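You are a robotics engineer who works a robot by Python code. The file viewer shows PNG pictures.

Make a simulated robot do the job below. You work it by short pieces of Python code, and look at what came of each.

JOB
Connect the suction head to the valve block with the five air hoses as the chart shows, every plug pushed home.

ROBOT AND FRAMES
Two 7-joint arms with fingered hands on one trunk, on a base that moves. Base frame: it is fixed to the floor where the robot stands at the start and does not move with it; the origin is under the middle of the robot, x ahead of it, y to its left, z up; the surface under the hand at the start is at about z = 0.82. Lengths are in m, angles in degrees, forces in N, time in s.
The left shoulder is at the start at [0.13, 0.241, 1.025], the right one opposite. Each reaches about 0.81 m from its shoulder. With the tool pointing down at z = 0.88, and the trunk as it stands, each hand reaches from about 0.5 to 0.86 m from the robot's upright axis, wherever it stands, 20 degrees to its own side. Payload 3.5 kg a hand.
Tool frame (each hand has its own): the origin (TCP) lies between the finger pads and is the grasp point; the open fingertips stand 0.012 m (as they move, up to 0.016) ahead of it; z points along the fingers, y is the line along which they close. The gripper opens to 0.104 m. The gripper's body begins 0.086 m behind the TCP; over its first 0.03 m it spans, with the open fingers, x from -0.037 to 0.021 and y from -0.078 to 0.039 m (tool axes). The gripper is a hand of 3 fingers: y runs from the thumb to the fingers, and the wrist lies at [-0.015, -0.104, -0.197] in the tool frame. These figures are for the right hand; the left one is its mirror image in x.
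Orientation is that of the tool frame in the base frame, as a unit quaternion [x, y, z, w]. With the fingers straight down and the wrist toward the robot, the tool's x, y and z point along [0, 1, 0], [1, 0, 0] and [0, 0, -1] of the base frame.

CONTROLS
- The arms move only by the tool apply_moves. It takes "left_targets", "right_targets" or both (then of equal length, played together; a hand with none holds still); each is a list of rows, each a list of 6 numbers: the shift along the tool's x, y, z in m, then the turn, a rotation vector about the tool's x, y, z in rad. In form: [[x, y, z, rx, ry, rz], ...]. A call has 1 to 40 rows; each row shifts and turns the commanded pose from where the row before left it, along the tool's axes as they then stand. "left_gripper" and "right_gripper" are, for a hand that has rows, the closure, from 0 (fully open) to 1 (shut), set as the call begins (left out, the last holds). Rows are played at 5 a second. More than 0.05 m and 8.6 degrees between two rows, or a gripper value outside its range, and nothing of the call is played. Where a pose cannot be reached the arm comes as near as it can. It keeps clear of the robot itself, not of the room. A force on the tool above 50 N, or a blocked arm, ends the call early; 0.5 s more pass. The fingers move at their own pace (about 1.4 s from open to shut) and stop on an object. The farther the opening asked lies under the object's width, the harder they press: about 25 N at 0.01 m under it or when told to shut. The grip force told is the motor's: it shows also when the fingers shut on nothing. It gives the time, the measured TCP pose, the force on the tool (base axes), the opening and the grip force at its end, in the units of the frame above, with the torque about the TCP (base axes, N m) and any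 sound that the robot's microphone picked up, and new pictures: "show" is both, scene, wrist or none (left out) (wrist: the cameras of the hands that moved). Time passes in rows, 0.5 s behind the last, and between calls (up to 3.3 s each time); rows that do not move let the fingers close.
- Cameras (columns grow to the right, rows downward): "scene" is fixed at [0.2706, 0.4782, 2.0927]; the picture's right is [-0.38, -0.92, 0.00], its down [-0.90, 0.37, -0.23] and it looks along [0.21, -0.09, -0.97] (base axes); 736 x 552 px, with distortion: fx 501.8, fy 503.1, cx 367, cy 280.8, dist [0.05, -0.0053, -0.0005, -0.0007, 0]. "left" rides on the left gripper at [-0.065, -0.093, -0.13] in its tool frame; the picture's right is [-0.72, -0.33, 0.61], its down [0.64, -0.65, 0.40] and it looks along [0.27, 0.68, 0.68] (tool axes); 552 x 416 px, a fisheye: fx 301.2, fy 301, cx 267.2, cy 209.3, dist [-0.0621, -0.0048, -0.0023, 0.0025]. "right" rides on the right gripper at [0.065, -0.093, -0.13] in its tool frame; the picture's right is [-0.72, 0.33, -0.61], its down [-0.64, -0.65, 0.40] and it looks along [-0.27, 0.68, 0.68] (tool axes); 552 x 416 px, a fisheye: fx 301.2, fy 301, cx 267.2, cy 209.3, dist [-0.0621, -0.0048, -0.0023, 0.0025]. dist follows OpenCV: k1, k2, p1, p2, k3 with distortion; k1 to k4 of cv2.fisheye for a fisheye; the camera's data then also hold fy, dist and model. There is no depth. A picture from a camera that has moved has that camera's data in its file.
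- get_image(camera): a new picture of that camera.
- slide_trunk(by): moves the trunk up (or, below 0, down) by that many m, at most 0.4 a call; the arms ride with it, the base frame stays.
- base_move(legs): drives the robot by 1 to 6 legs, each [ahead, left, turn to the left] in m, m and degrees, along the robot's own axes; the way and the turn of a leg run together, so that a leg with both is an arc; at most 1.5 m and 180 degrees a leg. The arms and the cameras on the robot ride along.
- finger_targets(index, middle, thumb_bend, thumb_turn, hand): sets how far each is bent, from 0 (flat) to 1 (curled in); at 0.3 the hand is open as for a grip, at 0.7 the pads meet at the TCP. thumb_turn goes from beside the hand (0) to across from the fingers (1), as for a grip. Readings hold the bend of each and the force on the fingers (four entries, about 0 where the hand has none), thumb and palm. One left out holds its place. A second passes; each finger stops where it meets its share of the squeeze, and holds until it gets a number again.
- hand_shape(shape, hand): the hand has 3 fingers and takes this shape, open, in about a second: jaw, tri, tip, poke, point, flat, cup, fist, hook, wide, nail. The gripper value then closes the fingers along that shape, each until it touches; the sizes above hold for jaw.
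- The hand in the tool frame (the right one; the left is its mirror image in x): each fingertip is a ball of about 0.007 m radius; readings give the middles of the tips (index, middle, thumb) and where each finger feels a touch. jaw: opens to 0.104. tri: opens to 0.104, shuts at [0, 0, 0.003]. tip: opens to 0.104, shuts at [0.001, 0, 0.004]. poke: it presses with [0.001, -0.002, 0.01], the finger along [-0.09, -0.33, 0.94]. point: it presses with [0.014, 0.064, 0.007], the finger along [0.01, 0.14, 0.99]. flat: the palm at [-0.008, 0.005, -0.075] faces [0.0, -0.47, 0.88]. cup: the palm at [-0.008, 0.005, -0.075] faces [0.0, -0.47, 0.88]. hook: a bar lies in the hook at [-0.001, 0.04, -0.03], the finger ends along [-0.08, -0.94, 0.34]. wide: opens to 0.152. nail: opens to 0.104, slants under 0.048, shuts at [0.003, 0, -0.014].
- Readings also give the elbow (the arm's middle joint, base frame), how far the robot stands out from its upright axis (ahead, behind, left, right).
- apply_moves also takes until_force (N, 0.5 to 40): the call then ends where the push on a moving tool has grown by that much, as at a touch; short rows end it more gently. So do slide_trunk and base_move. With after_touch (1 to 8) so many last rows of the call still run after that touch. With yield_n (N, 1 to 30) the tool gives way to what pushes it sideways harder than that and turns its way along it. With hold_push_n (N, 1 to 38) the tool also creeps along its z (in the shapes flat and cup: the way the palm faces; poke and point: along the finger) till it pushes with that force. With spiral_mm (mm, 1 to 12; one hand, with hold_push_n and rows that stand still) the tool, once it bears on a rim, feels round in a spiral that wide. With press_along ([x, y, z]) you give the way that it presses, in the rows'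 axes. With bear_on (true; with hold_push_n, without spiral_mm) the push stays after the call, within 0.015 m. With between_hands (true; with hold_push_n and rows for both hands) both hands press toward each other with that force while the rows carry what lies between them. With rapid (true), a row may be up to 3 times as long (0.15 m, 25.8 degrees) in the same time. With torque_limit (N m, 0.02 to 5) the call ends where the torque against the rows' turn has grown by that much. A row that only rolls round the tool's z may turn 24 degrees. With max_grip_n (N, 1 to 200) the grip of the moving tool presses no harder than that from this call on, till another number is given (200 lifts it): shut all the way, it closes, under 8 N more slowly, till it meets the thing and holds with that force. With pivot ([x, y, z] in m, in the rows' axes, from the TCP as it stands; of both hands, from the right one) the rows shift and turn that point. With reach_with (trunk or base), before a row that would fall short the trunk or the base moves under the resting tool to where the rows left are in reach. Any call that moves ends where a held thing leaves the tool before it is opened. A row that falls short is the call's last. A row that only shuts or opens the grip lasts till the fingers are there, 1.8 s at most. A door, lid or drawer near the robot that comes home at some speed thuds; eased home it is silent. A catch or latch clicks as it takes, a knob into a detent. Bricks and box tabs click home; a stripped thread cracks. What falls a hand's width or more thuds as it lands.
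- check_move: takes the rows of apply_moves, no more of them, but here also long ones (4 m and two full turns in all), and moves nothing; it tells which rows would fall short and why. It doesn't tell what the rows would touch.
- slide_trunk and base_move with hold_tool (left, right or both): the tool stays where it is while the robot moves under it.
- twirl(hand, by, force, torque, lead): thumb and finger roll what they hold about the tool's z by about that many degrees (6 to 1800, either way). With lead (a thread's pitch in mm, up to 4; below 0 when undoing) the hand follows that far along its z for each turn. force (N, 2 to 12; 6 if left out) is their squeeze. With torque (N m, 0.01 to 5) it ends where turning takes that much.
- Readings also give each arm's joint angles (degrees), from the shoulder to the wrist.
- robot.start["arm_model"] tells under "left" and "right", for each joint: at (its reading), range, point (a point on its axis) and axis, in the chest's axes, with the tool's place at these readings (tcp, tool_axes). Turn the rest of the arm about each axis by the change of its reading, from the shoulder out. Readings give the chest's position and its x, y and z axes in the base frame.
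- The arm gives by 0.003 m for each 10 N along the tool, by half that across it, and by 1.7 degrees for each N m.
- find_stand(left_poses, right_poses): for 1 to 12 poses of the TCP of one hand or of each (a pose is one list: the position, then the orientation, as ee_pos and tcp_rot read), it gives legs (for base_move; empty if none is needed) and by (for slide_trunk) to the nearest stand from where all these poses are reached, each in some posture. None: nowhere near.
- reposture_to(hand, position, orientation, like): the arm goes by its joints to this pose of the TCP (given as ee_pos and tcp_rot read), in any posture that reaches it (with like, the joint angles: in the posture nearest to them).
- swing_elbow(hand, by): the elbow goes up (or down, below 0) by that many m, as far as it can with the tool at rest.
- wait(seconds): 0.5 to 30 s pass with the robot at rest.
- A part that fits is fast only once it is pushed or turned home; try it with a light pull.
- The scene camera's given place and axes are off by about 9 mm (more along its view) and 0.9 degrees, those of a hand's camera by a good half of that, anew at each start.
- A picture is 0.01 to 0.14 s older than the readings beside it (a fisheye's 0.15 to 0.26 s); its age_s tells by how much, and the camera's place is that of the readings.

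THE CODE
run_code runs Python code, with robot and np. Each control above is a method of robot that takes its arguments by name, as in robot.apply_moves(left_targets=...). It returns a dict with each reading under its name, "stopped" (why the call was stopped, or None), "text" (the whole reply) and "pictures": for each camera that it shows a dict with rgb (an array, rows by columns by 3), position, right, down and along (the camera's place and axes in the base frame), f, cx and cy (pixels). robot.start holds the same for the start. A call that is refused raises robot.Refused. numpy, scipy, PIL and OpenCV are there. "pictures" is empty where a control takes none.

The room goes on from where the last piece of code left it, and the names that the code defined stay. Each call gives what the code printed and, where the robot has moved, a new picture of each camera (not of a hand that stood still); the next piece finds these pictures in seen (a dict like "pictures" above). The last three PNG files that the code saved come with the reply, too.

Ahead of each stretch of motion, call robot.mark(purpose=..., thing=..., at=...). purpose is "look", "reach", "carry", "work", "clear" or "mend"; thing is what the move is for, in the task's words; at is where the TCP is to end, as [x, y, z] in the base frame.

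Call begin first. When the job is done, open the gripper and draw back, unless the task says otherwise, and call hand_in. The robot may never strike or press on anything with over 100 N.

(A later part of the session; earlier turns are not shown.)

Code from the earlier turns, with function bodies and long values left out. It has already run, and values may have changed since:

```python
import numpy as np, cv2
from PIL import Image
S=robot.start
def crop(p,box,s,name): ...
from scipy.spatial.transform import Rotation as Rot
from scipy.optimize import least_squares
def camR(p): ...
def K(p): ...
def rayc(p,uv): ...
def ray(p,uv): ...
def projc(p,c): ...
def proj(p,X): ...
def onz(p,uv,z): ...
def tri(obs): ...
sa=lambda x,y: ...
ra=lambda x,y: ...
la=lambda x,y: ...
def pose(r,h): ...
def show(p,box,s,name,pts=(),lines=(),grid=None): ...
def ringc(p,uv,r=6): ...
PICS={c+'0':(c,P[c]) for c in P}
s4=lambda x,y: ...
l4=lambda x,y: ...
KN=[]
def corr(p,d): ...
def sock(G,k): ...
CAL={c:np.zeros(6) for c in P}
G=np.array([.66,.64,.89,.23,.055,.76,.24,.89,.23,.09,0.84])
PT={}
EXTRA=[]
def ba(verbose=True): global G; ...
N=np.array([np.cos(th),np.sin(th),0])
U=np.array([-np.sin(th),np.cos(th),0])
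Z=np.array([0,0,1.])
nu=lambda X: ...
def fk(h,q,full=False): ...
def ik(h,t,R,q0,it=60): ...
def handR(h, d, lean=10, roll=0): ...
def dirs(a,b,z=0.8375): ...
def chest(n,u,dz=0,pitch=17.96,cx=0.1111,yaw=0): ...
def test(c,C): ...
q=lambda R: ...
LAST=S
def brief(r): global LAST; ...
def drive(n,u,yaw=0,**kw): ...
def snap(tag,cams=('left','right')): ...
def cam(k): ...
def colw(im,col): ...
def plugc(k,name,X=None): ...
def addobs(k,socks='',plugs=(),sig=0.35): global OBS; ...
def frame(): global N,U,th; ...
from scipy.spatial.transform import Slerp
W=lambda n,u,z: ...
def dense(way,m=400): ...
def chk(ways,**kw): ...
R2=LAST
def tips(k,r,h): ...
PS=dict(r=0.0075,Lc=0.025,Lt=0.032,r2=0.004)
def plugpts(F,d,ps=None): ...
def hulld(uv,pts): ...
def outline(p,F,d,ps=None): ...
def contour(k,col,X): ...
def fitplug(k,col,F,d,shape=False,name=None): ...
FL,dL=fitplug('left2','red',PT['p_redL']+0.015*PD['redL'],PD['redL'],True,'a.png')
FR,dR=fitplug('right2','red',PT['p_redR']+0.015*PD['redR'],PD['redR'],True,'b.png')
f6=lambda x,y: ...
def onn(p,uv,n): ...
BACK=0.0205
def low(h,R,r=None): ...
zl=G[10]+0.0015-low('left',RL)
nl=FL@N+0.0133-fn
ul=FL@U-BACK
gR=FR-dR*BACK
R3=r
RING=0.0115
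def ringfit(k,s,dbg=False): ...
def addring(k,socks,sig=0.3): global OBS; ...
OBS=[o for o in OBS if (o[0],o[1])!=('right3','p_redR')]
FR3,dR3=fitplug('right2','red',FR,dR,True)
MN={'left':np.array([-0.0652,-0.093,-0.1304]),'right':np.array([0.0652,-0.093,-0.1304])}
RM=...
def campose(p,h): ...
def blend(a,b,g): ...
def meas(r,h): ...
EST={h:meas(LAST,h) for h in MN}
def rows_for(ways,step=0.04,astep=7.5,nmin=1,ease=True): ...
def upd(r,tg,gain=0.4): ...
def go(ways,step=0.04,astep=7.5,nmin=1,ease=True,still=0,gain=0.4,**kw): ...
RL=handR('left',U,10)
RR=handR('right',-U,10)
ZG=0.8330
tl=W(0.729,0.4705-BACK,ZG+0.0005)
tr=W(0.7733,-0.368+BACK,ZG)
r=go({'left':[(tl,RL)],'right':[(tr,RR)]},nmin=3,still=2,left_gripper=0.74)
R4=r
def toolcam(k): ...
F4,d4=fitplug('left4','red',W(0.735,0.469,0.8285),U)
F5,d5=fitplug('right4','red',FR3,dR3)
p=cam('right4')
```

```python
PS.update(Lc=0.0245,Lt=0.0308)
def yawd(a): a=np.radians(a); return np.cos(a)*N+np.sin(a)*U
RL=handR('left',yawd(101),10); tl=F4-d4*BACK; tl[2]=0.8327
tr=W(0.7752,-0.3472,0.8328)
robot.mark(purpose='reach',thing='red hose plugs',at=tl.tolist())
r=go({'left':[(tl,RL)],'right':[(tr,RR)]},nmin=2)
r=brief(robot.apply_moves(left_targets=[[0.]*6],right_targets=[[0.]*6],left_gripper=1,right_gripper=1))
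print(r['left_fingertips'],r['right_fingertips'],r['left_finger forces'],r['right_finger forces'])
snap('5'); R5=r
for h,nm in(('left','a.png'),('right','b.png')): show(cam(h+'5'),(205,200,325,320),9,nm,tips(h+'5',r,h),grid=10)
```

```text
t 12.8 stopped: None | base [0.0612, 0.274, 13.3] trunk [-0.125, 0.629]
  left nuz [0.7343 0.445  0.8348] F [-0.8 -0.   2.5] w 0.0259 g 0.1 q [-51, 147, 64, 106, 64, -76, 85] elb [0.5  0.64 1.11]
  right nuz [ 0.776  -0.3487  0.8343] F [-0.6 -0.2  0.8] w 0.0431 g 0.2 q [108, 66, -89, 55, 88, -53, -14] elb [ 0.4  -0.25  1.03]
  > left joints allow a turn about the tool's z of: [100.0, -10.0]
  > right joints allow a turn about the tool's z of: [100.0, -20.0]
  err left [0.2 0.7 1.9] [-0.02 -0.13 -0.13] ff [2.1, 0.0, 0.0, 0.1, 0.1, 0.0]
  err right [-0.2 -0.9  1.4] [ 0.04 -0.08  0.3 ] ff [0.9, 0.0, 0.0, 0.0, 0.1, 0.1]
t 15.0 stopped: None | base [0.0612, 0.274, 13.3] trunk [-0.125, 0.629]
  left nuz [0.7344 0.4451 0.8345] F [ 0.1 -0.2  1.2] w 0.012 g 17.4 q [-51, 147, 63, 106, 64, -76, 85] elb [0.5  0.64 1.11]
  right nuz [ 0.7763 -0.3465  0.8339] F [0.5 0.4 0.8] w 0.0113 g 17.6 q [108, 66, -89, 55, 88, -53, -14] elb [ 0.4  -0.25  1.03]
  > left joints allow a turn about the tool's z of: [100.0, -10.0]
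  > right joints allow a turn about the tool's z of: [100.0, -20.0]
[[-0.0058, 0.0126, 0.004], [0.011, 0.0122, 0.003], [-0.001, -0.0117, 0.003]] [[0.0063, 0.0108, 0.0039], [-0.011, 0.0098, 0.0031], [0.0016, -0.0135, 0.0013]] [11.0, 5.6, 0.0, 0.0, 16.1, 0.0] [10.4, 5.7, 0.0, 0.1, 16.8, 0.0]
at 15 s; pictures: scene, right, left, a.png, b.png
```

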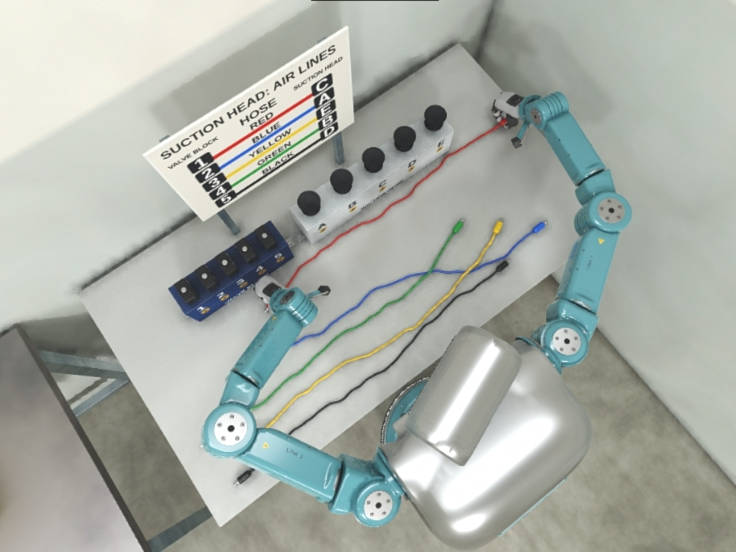

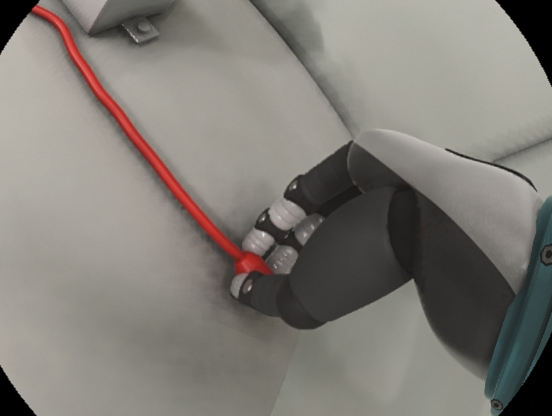

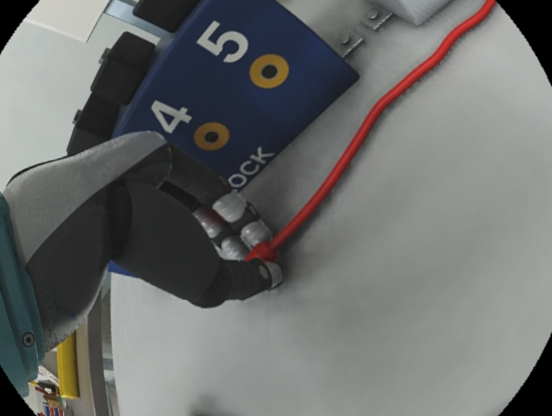

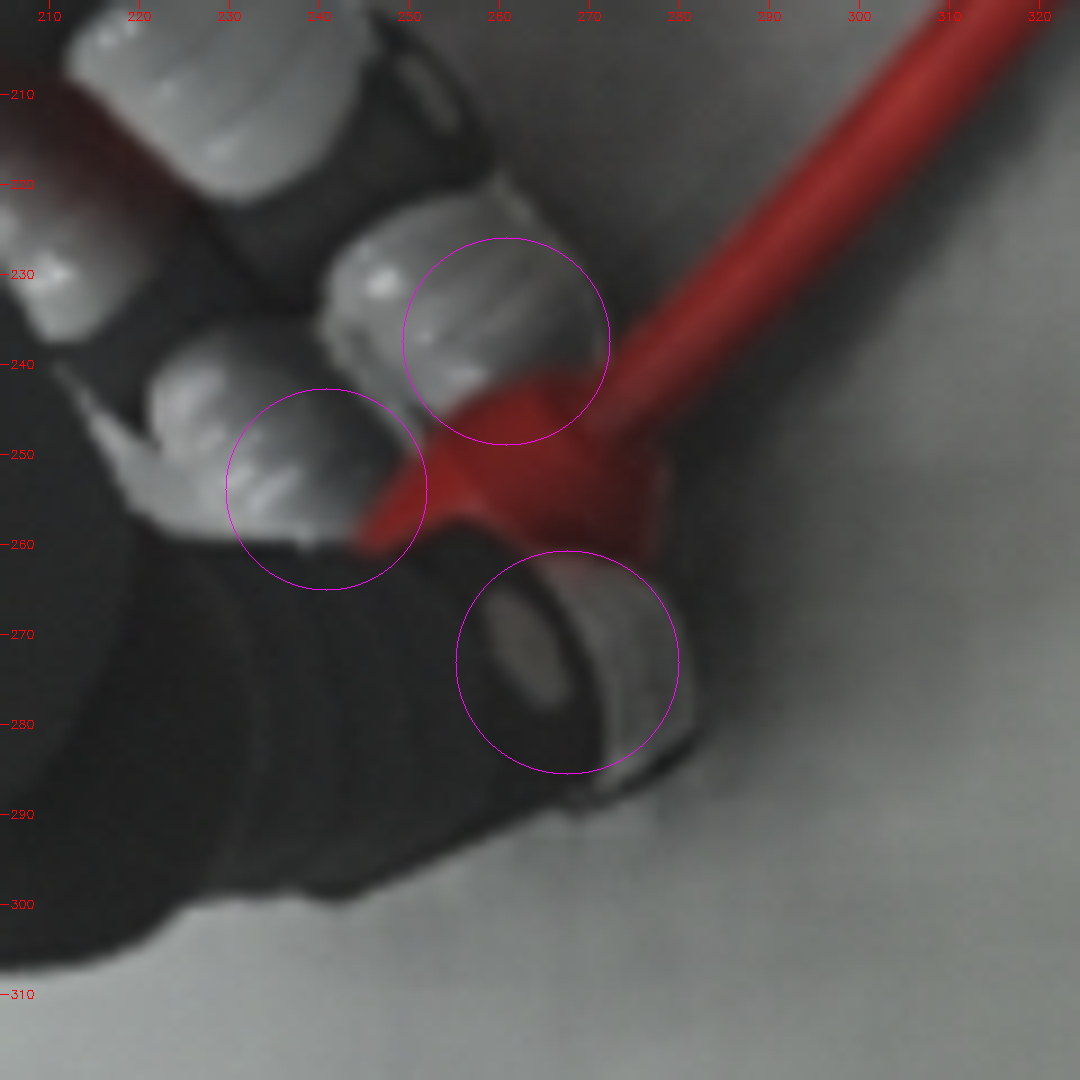

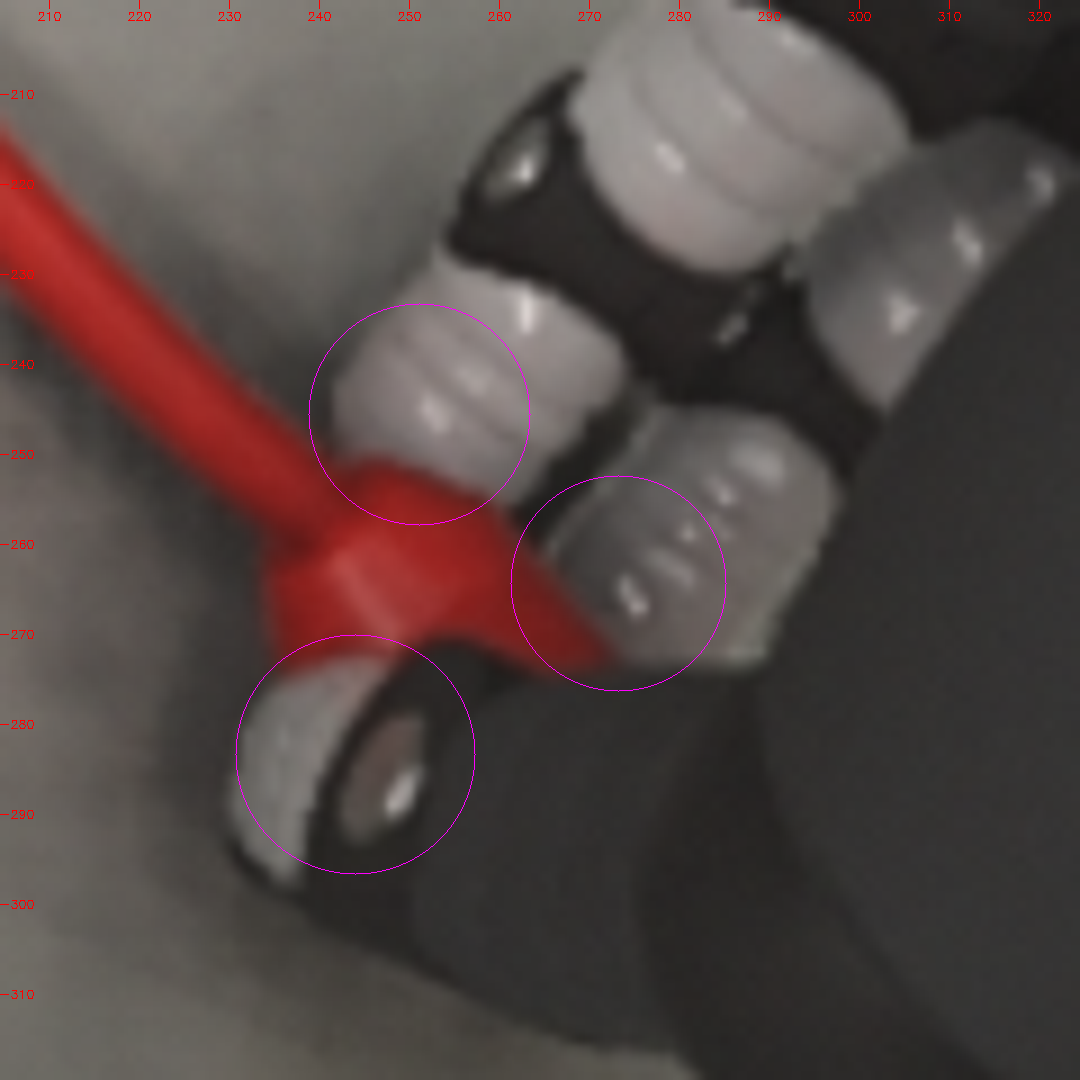

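```python
SG={'left':1,'right':-1}
def axis_t(h,lean=10): l=np.radians(lean); return np.array([SG[h]*np.cos(l),0,np.sin(l)])
def inhand(h,r,drop=0.005,back=BACK):
    f=np.array(r[h+'_fingertips']); y=((2*f[0,1]+f[1,1])/3+f[2,1])/2; a=axis_t(h); dn=np.array([-SG[h]*a[2],0,abs(a[0])])
    return a*back+dn*drop+np.array([0,y,0]),a     # front of the body and axis, in the tool frame
IH={h:inhand(h,R5) for h in SG}
def at_sock(h,s,gap,du=0,dz=0):
    # TCP pose with the front of the plug's body 'gap' before the socket
    F,a=IH[h]; R=handR(h,N,10); v=R@a; ax=np.cross(v,N)
    R=Rot.from_rotvec(ax).as_matrix()@R
    return sock(G,s)-gap*N+du*U+dz*Z-R@F,R
def showhand(k,h,nm,box=None,s=9):
    p=toolcam(k); F,a=IH[h]; box=box or (205,200,325,320)
    return show(p,box,s,nm,[proj(p,F+a*0.014),proj(p,F-a*PS['Lt'])],[outline(p,F,a)],grid=10)
showhand('left5','left','a.png'); showhand('right5','right','b.png')
EST['left']=blend(EST['left'],meas(LAST,'left'),0.3)
tl,RL=EST['left']; tr,RR=EST['right']
ways={'left':[(tl+W(-0.004,0,0.025),RL),(W(0.715,0.49,0.94),handR('left',yawd(60),10)),(W(0.725,0.57,0.915),handR('left',yawd(12),10)),at_sock('left','1',0.026)],
      'right':[(tr+W(-0.004,0.004,0.025),RR),(W(0.715,-0.24,0.96),handR('right',yawd(-62),10)),(W(0.715,-0.01,0.93),handR('right',yawd(-12),10)),at_sock('right','C',0.026)]}
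rw=chk(ways,step=0.03)
```

```text
20 rows: every row is in reach
left fingertips at the last pose, as now bent (base frame): [[0.603, 0.733, 0.867], [0.62, 0.736, 0.871], [0.602, 0.758, 0.869]]
right fingertips at the last pose, as now bent (base frame): [[0.718, 0.23, 0.867], [0.734, 0.233, 0.871], [0.728, 0.207, 0.87]]
at 15 s; pictures: scene, a.png, b.png
```

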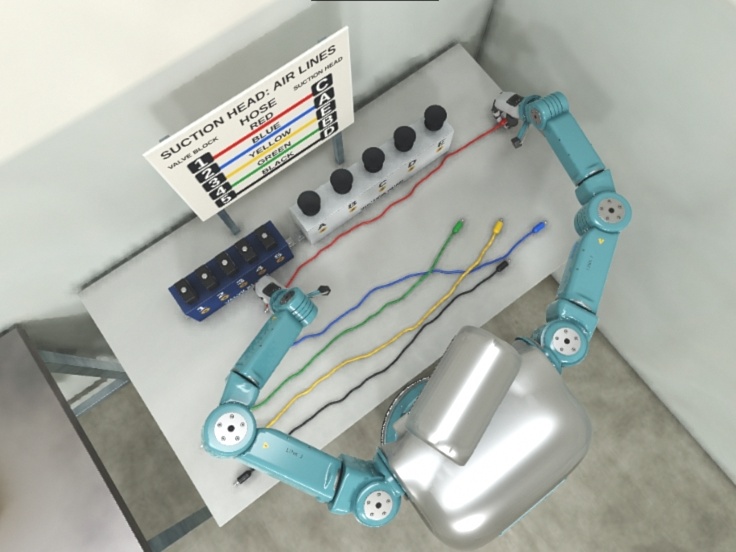

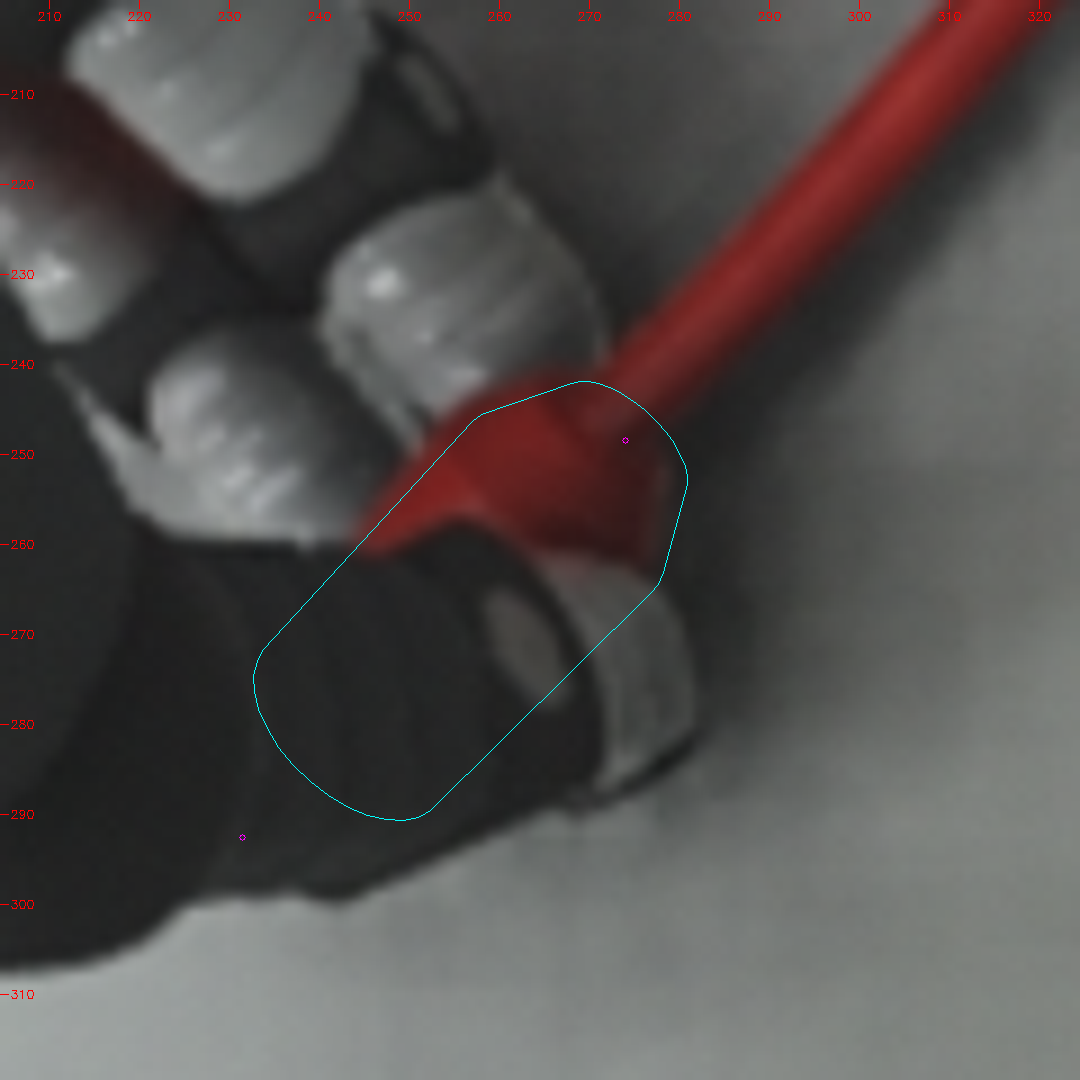

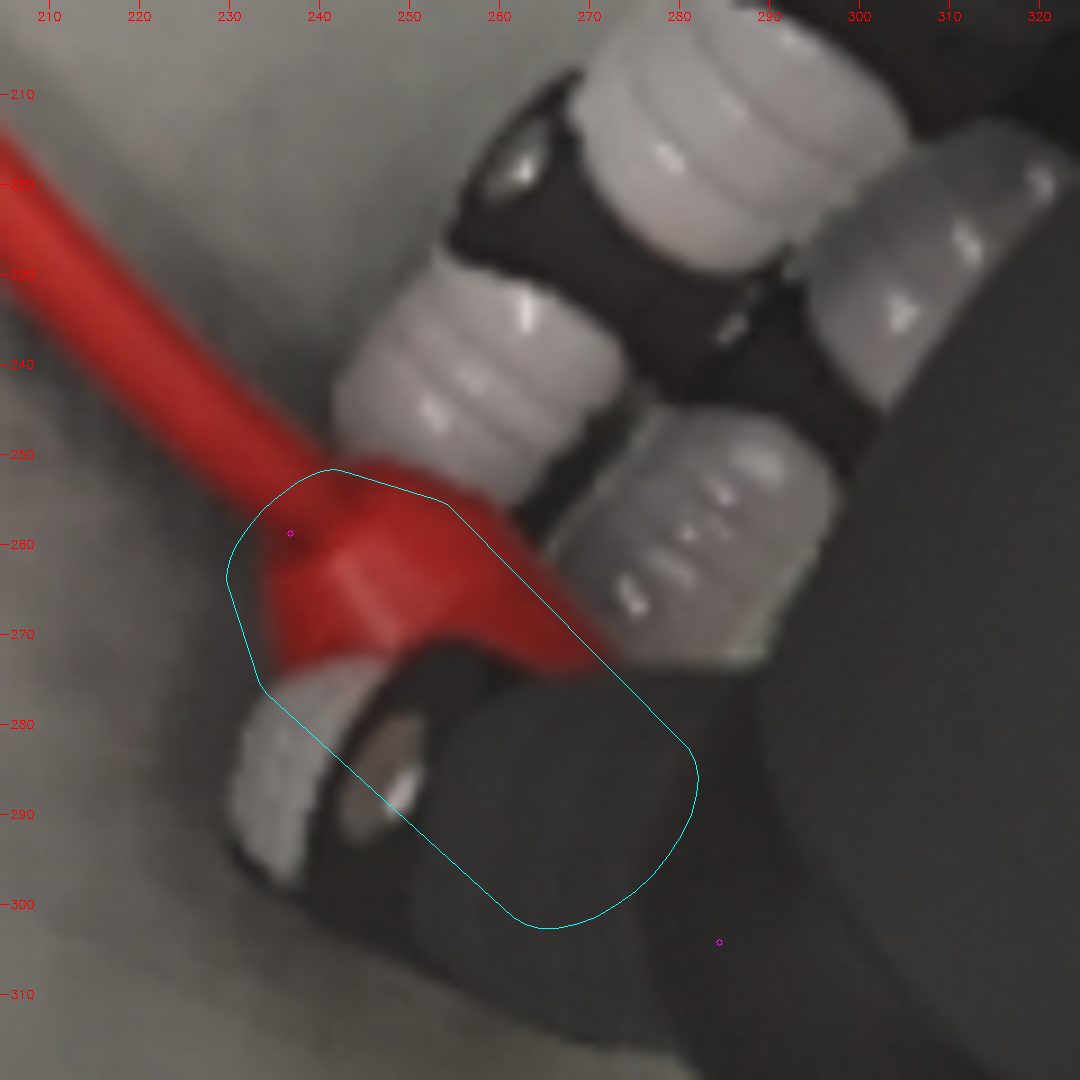

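```python
IH={h:inhand(h,R5,0.004,0.021) for h in SG}
ways['left'][-1]=at_sock('left','1',0.026); ways['right'][-1]=at_sock('right','C',0.026)
robot.mark(purpose='carry',thing='red hose',at=ways['left'][-1][0].tolist())
r=go(ways,step=0.03); R6=r
snap('6',('scene','left','right'))
print(r['left_fingertips'],r['right_fingertips'])
showhand('left6','left','a.png',(170,170,330,330),6); showhand('right6','right','b.png',(190,170,350,330),6)
```

```text
t 19.5 stopped: None | base [0.0612, 0.274, 13.3] trunk [-0.125, 0.629]
  left nuz [0.7563 0.5924 0.8698] F [ 1.1  0.8 -0.2] w 0.0119 g 17.5 q [-61, 130, 77, 59, 135, -77, -90] elb [0.46 0.71 1.07]
  right nuz [0.7563 0.0538 0.8716] F [ 0.7 -0.3  0.4] w 0.0101 g 17.7 q [108, 44, -82, 76, 116, -71, -64] elb [ 0.49 -0.17  1.03]
  > left joints allow a turn about the tool's z of: [30.0, -200.0]
  > right joints allow a turn about the tool's z of: [220.0, -100.0]
  err left [-0.2 -0.4 -1.1] [ 0.07 -0.07 -0.05] ff [9.0, 5.7, 0.0, 0.0, 15.5, 0.1]
  err right [ 0.2  1.3 -0.5] [-0.13 -0.19 -0.02] ff [9.4, 6.3, 0.0, 0.0, 15.4, 0.0]
[[-0.0058, 0.0126, 0.004], [0.011, 0.0122, 0.003], [0.0004, -0.012, 0.0031]] [[0.0048, 0.011, 0.0034], [-0.011, 0.0098, 0.0031], [0.0001, -0.0136, 0.0032]]
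at 20 s; pictures: scene, right, left, a.png, b.png
```

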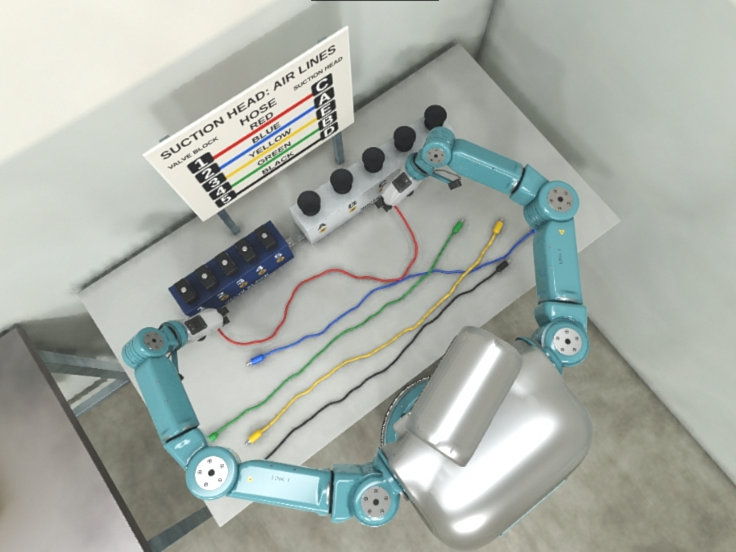

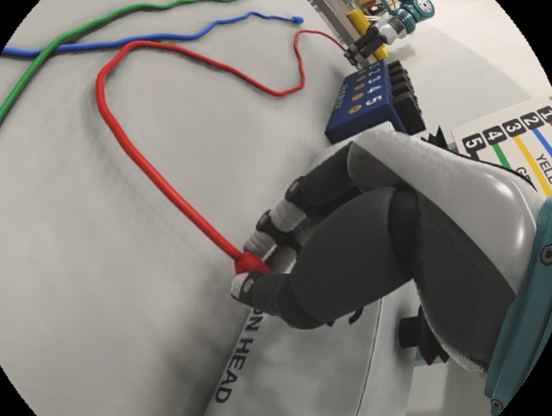

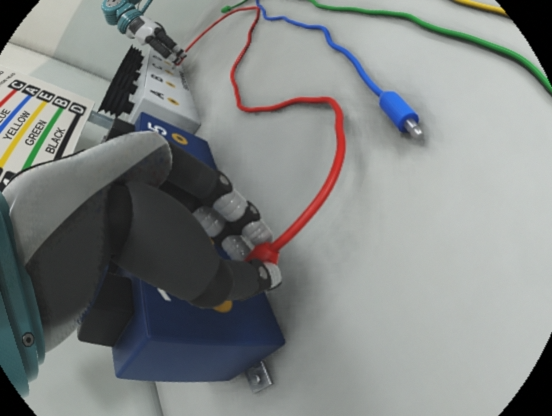

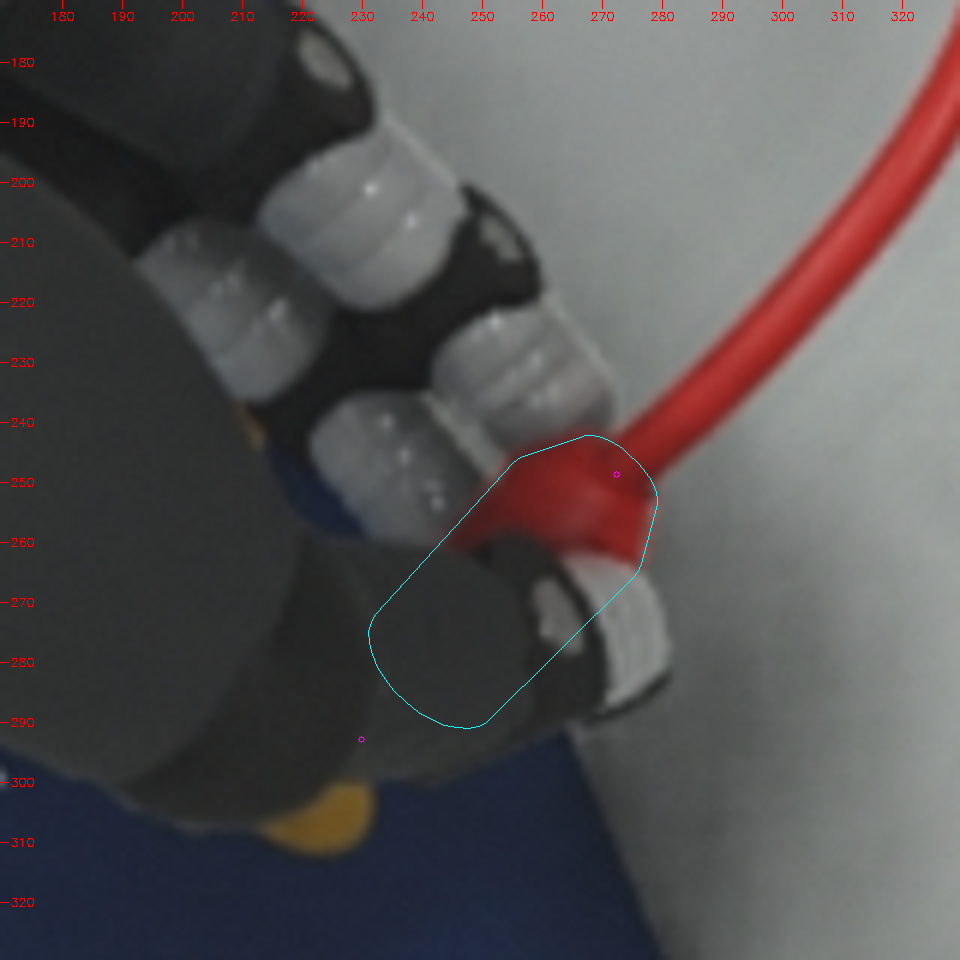

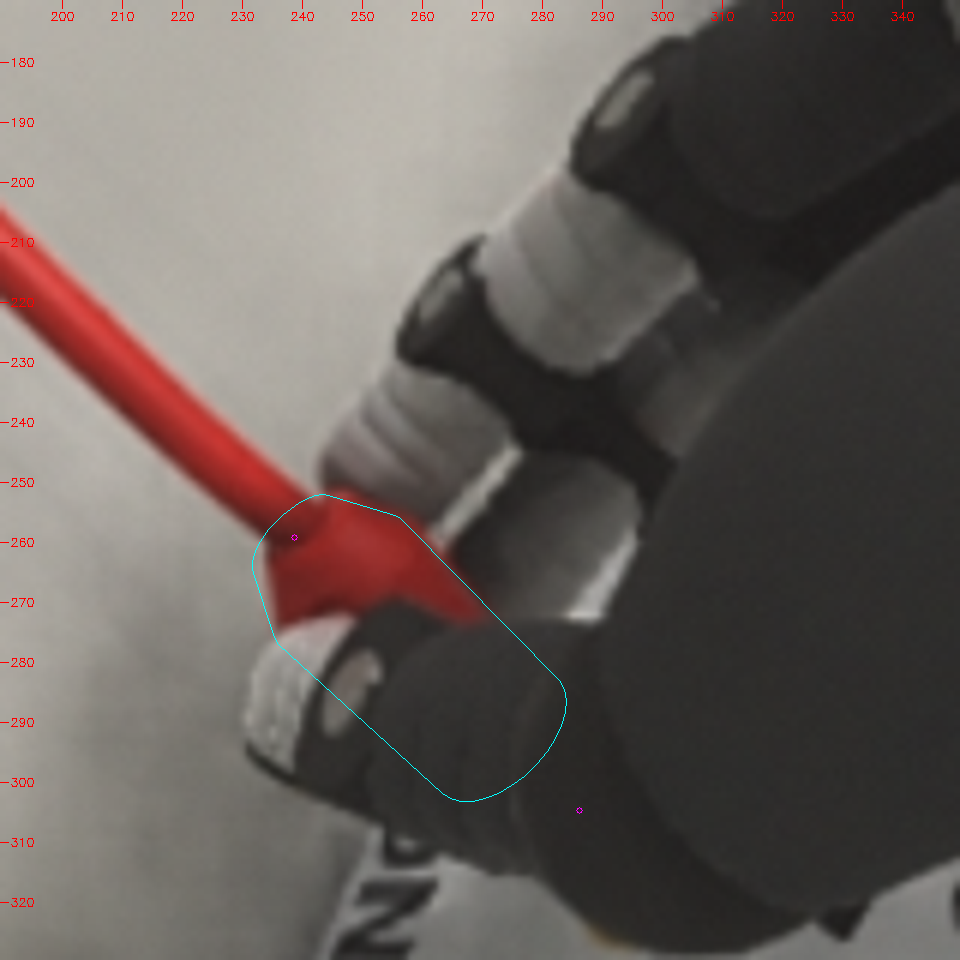

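```python
def ringline(p,s,r=RING):
    an=np.linspace(0,2*np.pi,40); return proj(p,sock(G,s)+r*(np.outer(np.cos(an),U)+np.outer(np.sin(an),Z)))
def cross(tag,hs,nm,socks,half=32,s=14):
    ims=[]
    for h in hs:
        o='left' if h=='right' else 'right'; p=cam(o+tag); t,R=campose(PICS[h+tag][1],h); F,a=IH[h]; F=t+R@F; a=R@a
        uv=proj(p,F).astype(int); box=(uv[0]-half,uv[1]-half,uv[0]+half,uv[1]+half)
        ims.append(np.hstack([show(p,box,s,None),show(p,box,s,None,[proj(p,F+a*0.014)],[outline(p,F,a),ringline(p,socks[h])],grid=10)]))
    Image.fromarray(np.vstack(ims)).save(nm)
cross('6',['left','right'],'a.png',dict(left='1',right='C'),24,14)
p=cam('left6'); a=show(p,(130,60,300,400),3,None,[],[ringline(p,s) for s in '12345AB'])
p=cam('right6'); b=show(p,(220,50,390,390),3,None,[],[ringline(p,s) for s in '12345CD'])
Image.fromarray(np.hstack([a,b])).save('b.png')
p=cam('left6'); a=show(p,(195,275,255,335),10,None,[],[ringline(p,'1')])
p=cam('right6'); b=show(p,(265,285,325,345),10,None,[],[ringline(p,'C')])
Image.fromarray(np.hstack([a,b])).save('c.png')
```

```text
at 20 s; pictures: a.png, b.png, c.png
```

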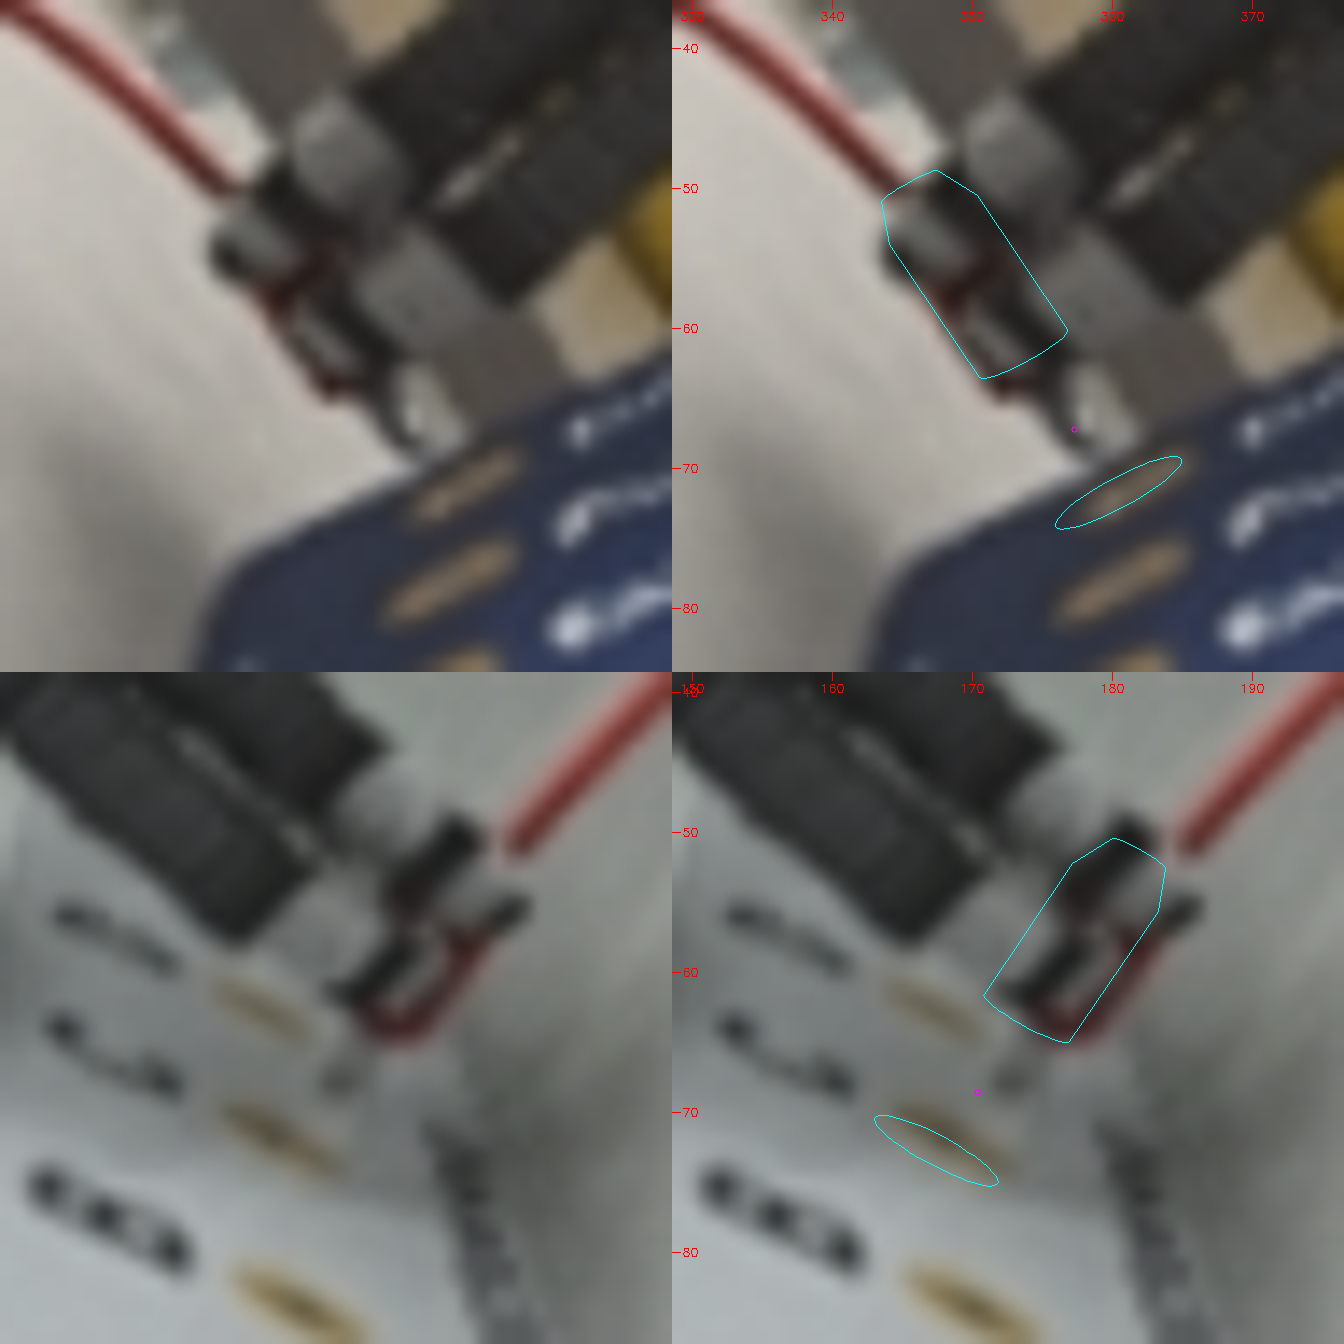

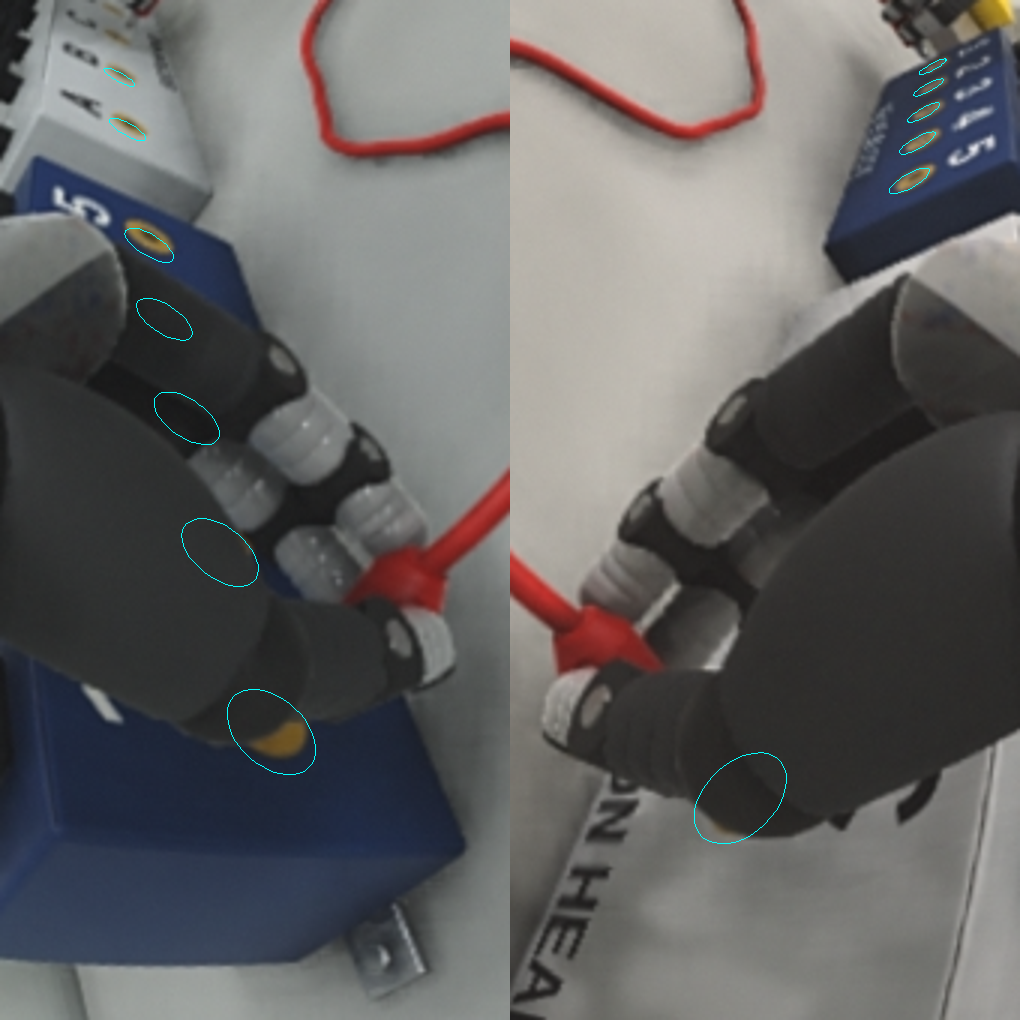

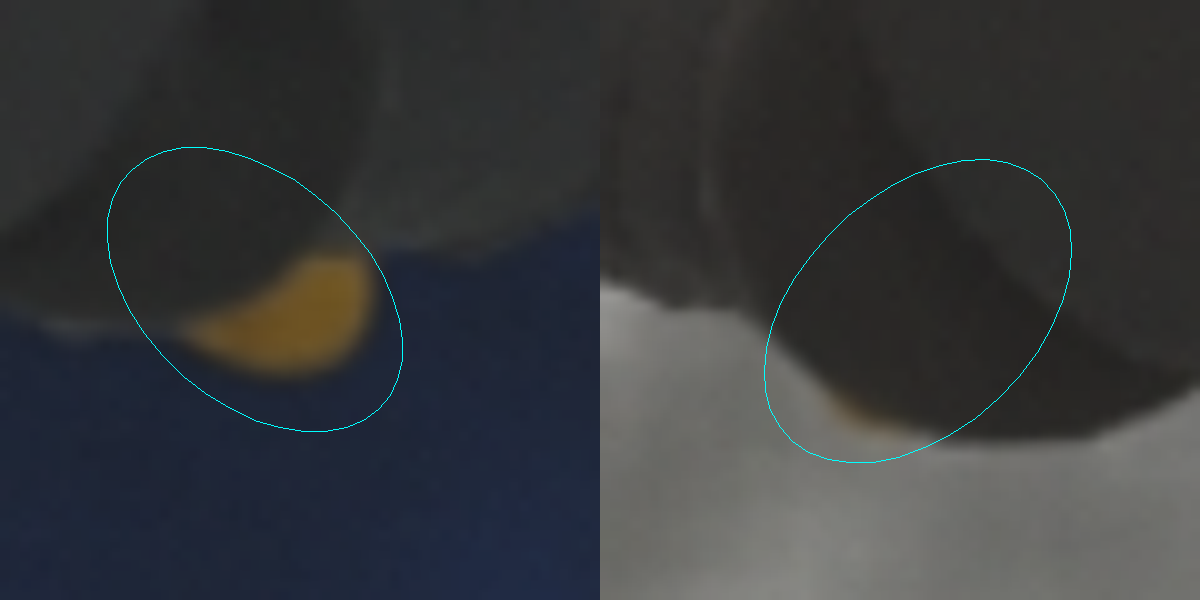

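```python
RING=0.0112
import inspect
def ba(verbose=True):
    global G
    names=sorted({o[1] for o in OBS if len(o[1])>1}); hp=[k for k in PICS if PICS[k][0]!='scene' and any(o[0]==k for o in OBS+KN)]
    x0=[*CAL['scene'],*CAL['left'],*CAL['right'],*G]
    for n in names:
        if n not in PT:
            ob=[(cam(o[0]),o[2]) for o in OBS if o[1]==n]
            PT[n]=tri(ob)[0] if len(ob)>1 and n[:2] not in('p_','t_') else onz(*ob[0],G[10])
        x0+=list(PT[n])
    for k in hp: x0+=list(PN.get(k,np.zeros(6)))
    x0=np.array(x0); n0=29+3*len(names)
    by={k:([o for o in OBS if o[0]==k],[o for o in KN if o[0]==k]) for k in PICS}; by={k:v for k,v in by.items() if v[0] or v[1]}
    WM={k:np.array([np.eye(2)/o[3] if np.isscalar(o[3]) else o[3] for o in a+b]) for k,(a,b) in by.items()}
    def res(x,det=False):
        cal=dict(scene=x[:6],left=x[6:12],right=x[12:18]); g=x[18:29]; pt=dict(zip(names,x[29:n0].reshape(-1,3))); pn=dict(zip(hp,x[n0:].reshape(-1,6)))
        r=[cal['scene']/np.r_[.006,.006,.012,[np.radians(.7)]*3]]+[cal[h]/np.r_[[.005]*3,[np.radians(.45)]*3] for h in('left','right')]
        r+=[x[n0:]/np.tile(np.r_[[.0006]*3,[np.radians(.1)]*3],len(hp))]
        D=[]
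        for k,(ob,kn) in by.items():
            c,p=PICS[k]; q=corr(p,cal[c]+pn.get(k,0))
            X=[sock(g,o[1]) if len(o[1])==1 else pt[o[1]] for o in ob]
            e=[proj(q,np.array(X))-np.array([o[2] for o in ob])] if ob else []
            if kn: e.append(proj(corr(p,cal[c]),np.array([o[1] for o in kn]))-np.array([o[2] for o in kn]))
            e=np.vstack(e); r.append(np.einsum('nij,nj->ni',WM[k],e).ravel())
            D+=[(k,o[1] if isinstance(o[1],str) else 'kn',ee) for o,ee in zip(ob+kn,e)]
        r.append([(pt[n][2]-g[10]-(0.008 if n[0]=='p' else 0))/0.0007 for n in names if n[:2] in('p_','t_')])
        r.append([(g[10]-0.8215)/0.001,(g[2]-g[7])/0.0005,(g[3]-g[8])/0.001]); r+= [np.atleast_1d(f(g,pt,cal)) for f in EXTRA]
        return D if det else np.concatenate(r)
    s=least_squares(res,x0,x_scale=0.01,loss='soft_l1',f_scale=2.0); x=s.x
    CAL.update(scene=x[:6],left=x[6:12],right=x[12:18]); G=x[18:29]; PT.update(zip(names,x[29:n0].reshape(-1,3))); PN.update(zip(hp,x[n0:].reshape(-1,6)))
    sd=np.sqrt(np.diag(np.linalg.pinv(s.jac.T@s.jac)))
    if verbose:
        print('cost',s.cost,'n',len(s.fun))
        for c in CAL: print(c,CAL[c][:3]*1000,np.degrees(CAL[c][3:]))
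        print('G',G,'\nsd',sd[18:29],'yaws',np.degrees(G[[3,8]]))
        print([(a,b,np.round(e,1).tolist()) for a,b,e in res(x,True) if np.abs(e).max()>1.0])
        print({k:(v[:3]*1000).round(1).tolist() for k,v in PN.items()})
PN={}
def arc(k,s,pts):
    p=cam(k); X=sock(G,s); an=np.linspace(0,2*np.pi,120,endpoint=False); circ=RING*(np.outer(np.cos(an),U)+np.outer(np.sin(an),Z)); pts=np.array(pts,float)
    f=lambda x:hulld(proj(p,X+circ)+x,pts); o=least_squares(lambda x:np.r_[f(x)/0.6,x/8],[0.,0.],diff_step=None)
    J=o.jac; Wm=np.linalg.cholesky(np.linalg.inv(np.linalg.inv(J.T@J)+0.4**2*np.eye(2))).T; print(k,s,o.x,f(o.x).round(1))
    global OBS; OBS=[q for q in OBS if (q[0],q[1])!=(k,s)]+[(k,s,proj(p,X)+o.x,Wm)]
c10=lambda o,P_:[((x+.5)/10+o[0]-.5,(y+.5)/10+o[1]-.5) for x,y in P_]
arc('left6','1',c10((195,275),[(372,290),(365,330),(340,360),(300,377),(260,374),(220,357),(197,341)]))
arc('right6','C',c10((265,285),[(229,405),(250,425),(282,437)]))
def addc(k,socks,sig=0.4):
    global OBS
    p=cam(k)
    for s in socks:
        X=sock(G,s); uv=proj(p,X); L=ringline(p,s); u2=uv.copy(); im=p['rgb'].astype(float); w0=np.minimum(im[...,0],im[...,1]*1.3)-im[...,2]
        r=int(np.abs(L-uv).max()+6)
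        for _ in range(4):
            ys,xs=np.mgrid[max(0,int(u2[1])-r):int(u2[1])+r+1,max(0,int(u2[0])-r):int(u2[0])+r+1]
            d=hulld(L-uv+u2,np.c_[xs.ravel(),ys.ravel()]).reshape(xs.shape); w=w0[ys,xs]; lo=np.median(w[(d>1.5)&(d<2.5)]); w=np.clip(w-lo,0,None)*(d<1.8); w=np.clip(w-0.15*w.max(),0,0.45*w.max())
            u2=np.array([(w*xs).sum(),(w*ys).sum()])/w.sum()
        print(k,s,(u2-uv).round(1)); OBS=[o for o in OBS if (o[0],o[1])!=(k,s)]+[(k,s,u2,sig)]
addc('left6','5ABC'); addc('right6','12345')
addobs('left6','',['blueL'])
ba(); frame()
for k in '15ACE': print(k,nu(sock(G,k)))
for h,s in(('left','1'),('right','C')):
    t,R=EST[h]; F,a=IH[h]; print(h,'nose - socket',nu(t+R@(F+0.014*a)-sock(G,s))*1000)
cross('6',['left','right'],'a.png',dict(left='1',right='C'),24,14)
```

```text
left6 1 [-2.4838 -5.3583] [-0.2 -0.1 -0.   0.3  0.2 -0.1 -0.5]
right6 C [ 4.4961 -1.9814] [-0.  0.  0.]
left6 5 [-0.1 -2.7]
left6 A [ 0.6 -1.5]
left6 B [ 0.8 -1. ]
left6 C [ 1.2 -0.7]
right6 1 [ 1.3 -0.9]
right6 2 [ 1.5 -0.6]
right6 3 [ 1.5 -0.7]
right6 4 [ 1.9 -0.8]
right6 5 [ 2. -1.]
left6 [('blueL', [-3.0, -3.4])]
cost 32.2081231313465 n 350
scene [-0.3103 -3.8407 13.1282] [ 0.9027 -0.2052  0.985 ]
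right [1.8401 2.1669 7.7455] [-0.1525  0.2903 -0.1824]
left [ 8.628   4.8598 -2.5399] [-0.1669  0.2029  0.1912]
G [0.6742 0.6482 0.8697 0.2259 0.055  0.7705 0.2292 0.8698 0.2259 0.0946 0.8218] 
sd [0.0006 0.0005 0.0007 0.0017 0.0001 0.0006 0.0005 0.0007 0.0017 0.0002 0.0007] yaws [12.9426 12.942 ]
[('right0', 't_hfl', [-0.4, -1.2]), ('right0', 'kn', [-0.4, 1.6]), ('right0', 'kn', [1.0, -1.0]), ('right0', 'kn', [3.7, 1.1]), ('left0', 'kn', [1.2, -1.7]), ('left0', 'kn', [-1.0, -2.8]), ('left2', 'kn', [0.3, -3.7]), ('right2', 'kn', [2.6, 0.3])]
{'right0': [0.3, 0.3, 0.0], 'left0': [0.2, 0.1, 0.3], 'left1': [0.2, 0.1, 0.0], 'right1': [0.3, 0.1, 0.4], 'left2': [-0.0, -0.3, 0.1], 'right2': [0.2, -0.4, -0.3], 'left3': [-1.2, 0.2, -0.4], 'left6': [0.3, 0.7, -0.2], 'right6': [-1.0, 0.0, 0.0]}
1 [0.8023 0.5907 0.8697]
5 [0.8023 0.3707 0.8697]
A [0.8022 0.2401 0.8698]
C [0.8022 0.0508 0.8698]
E [ 0.8022 -0.1385  0.8698]
left nose - socket [-10.2085   0.9075  -2.4949]
right nose - socket [-10.5806   0.2698  -1.7584]
at 20 s; pictures: a.png
```

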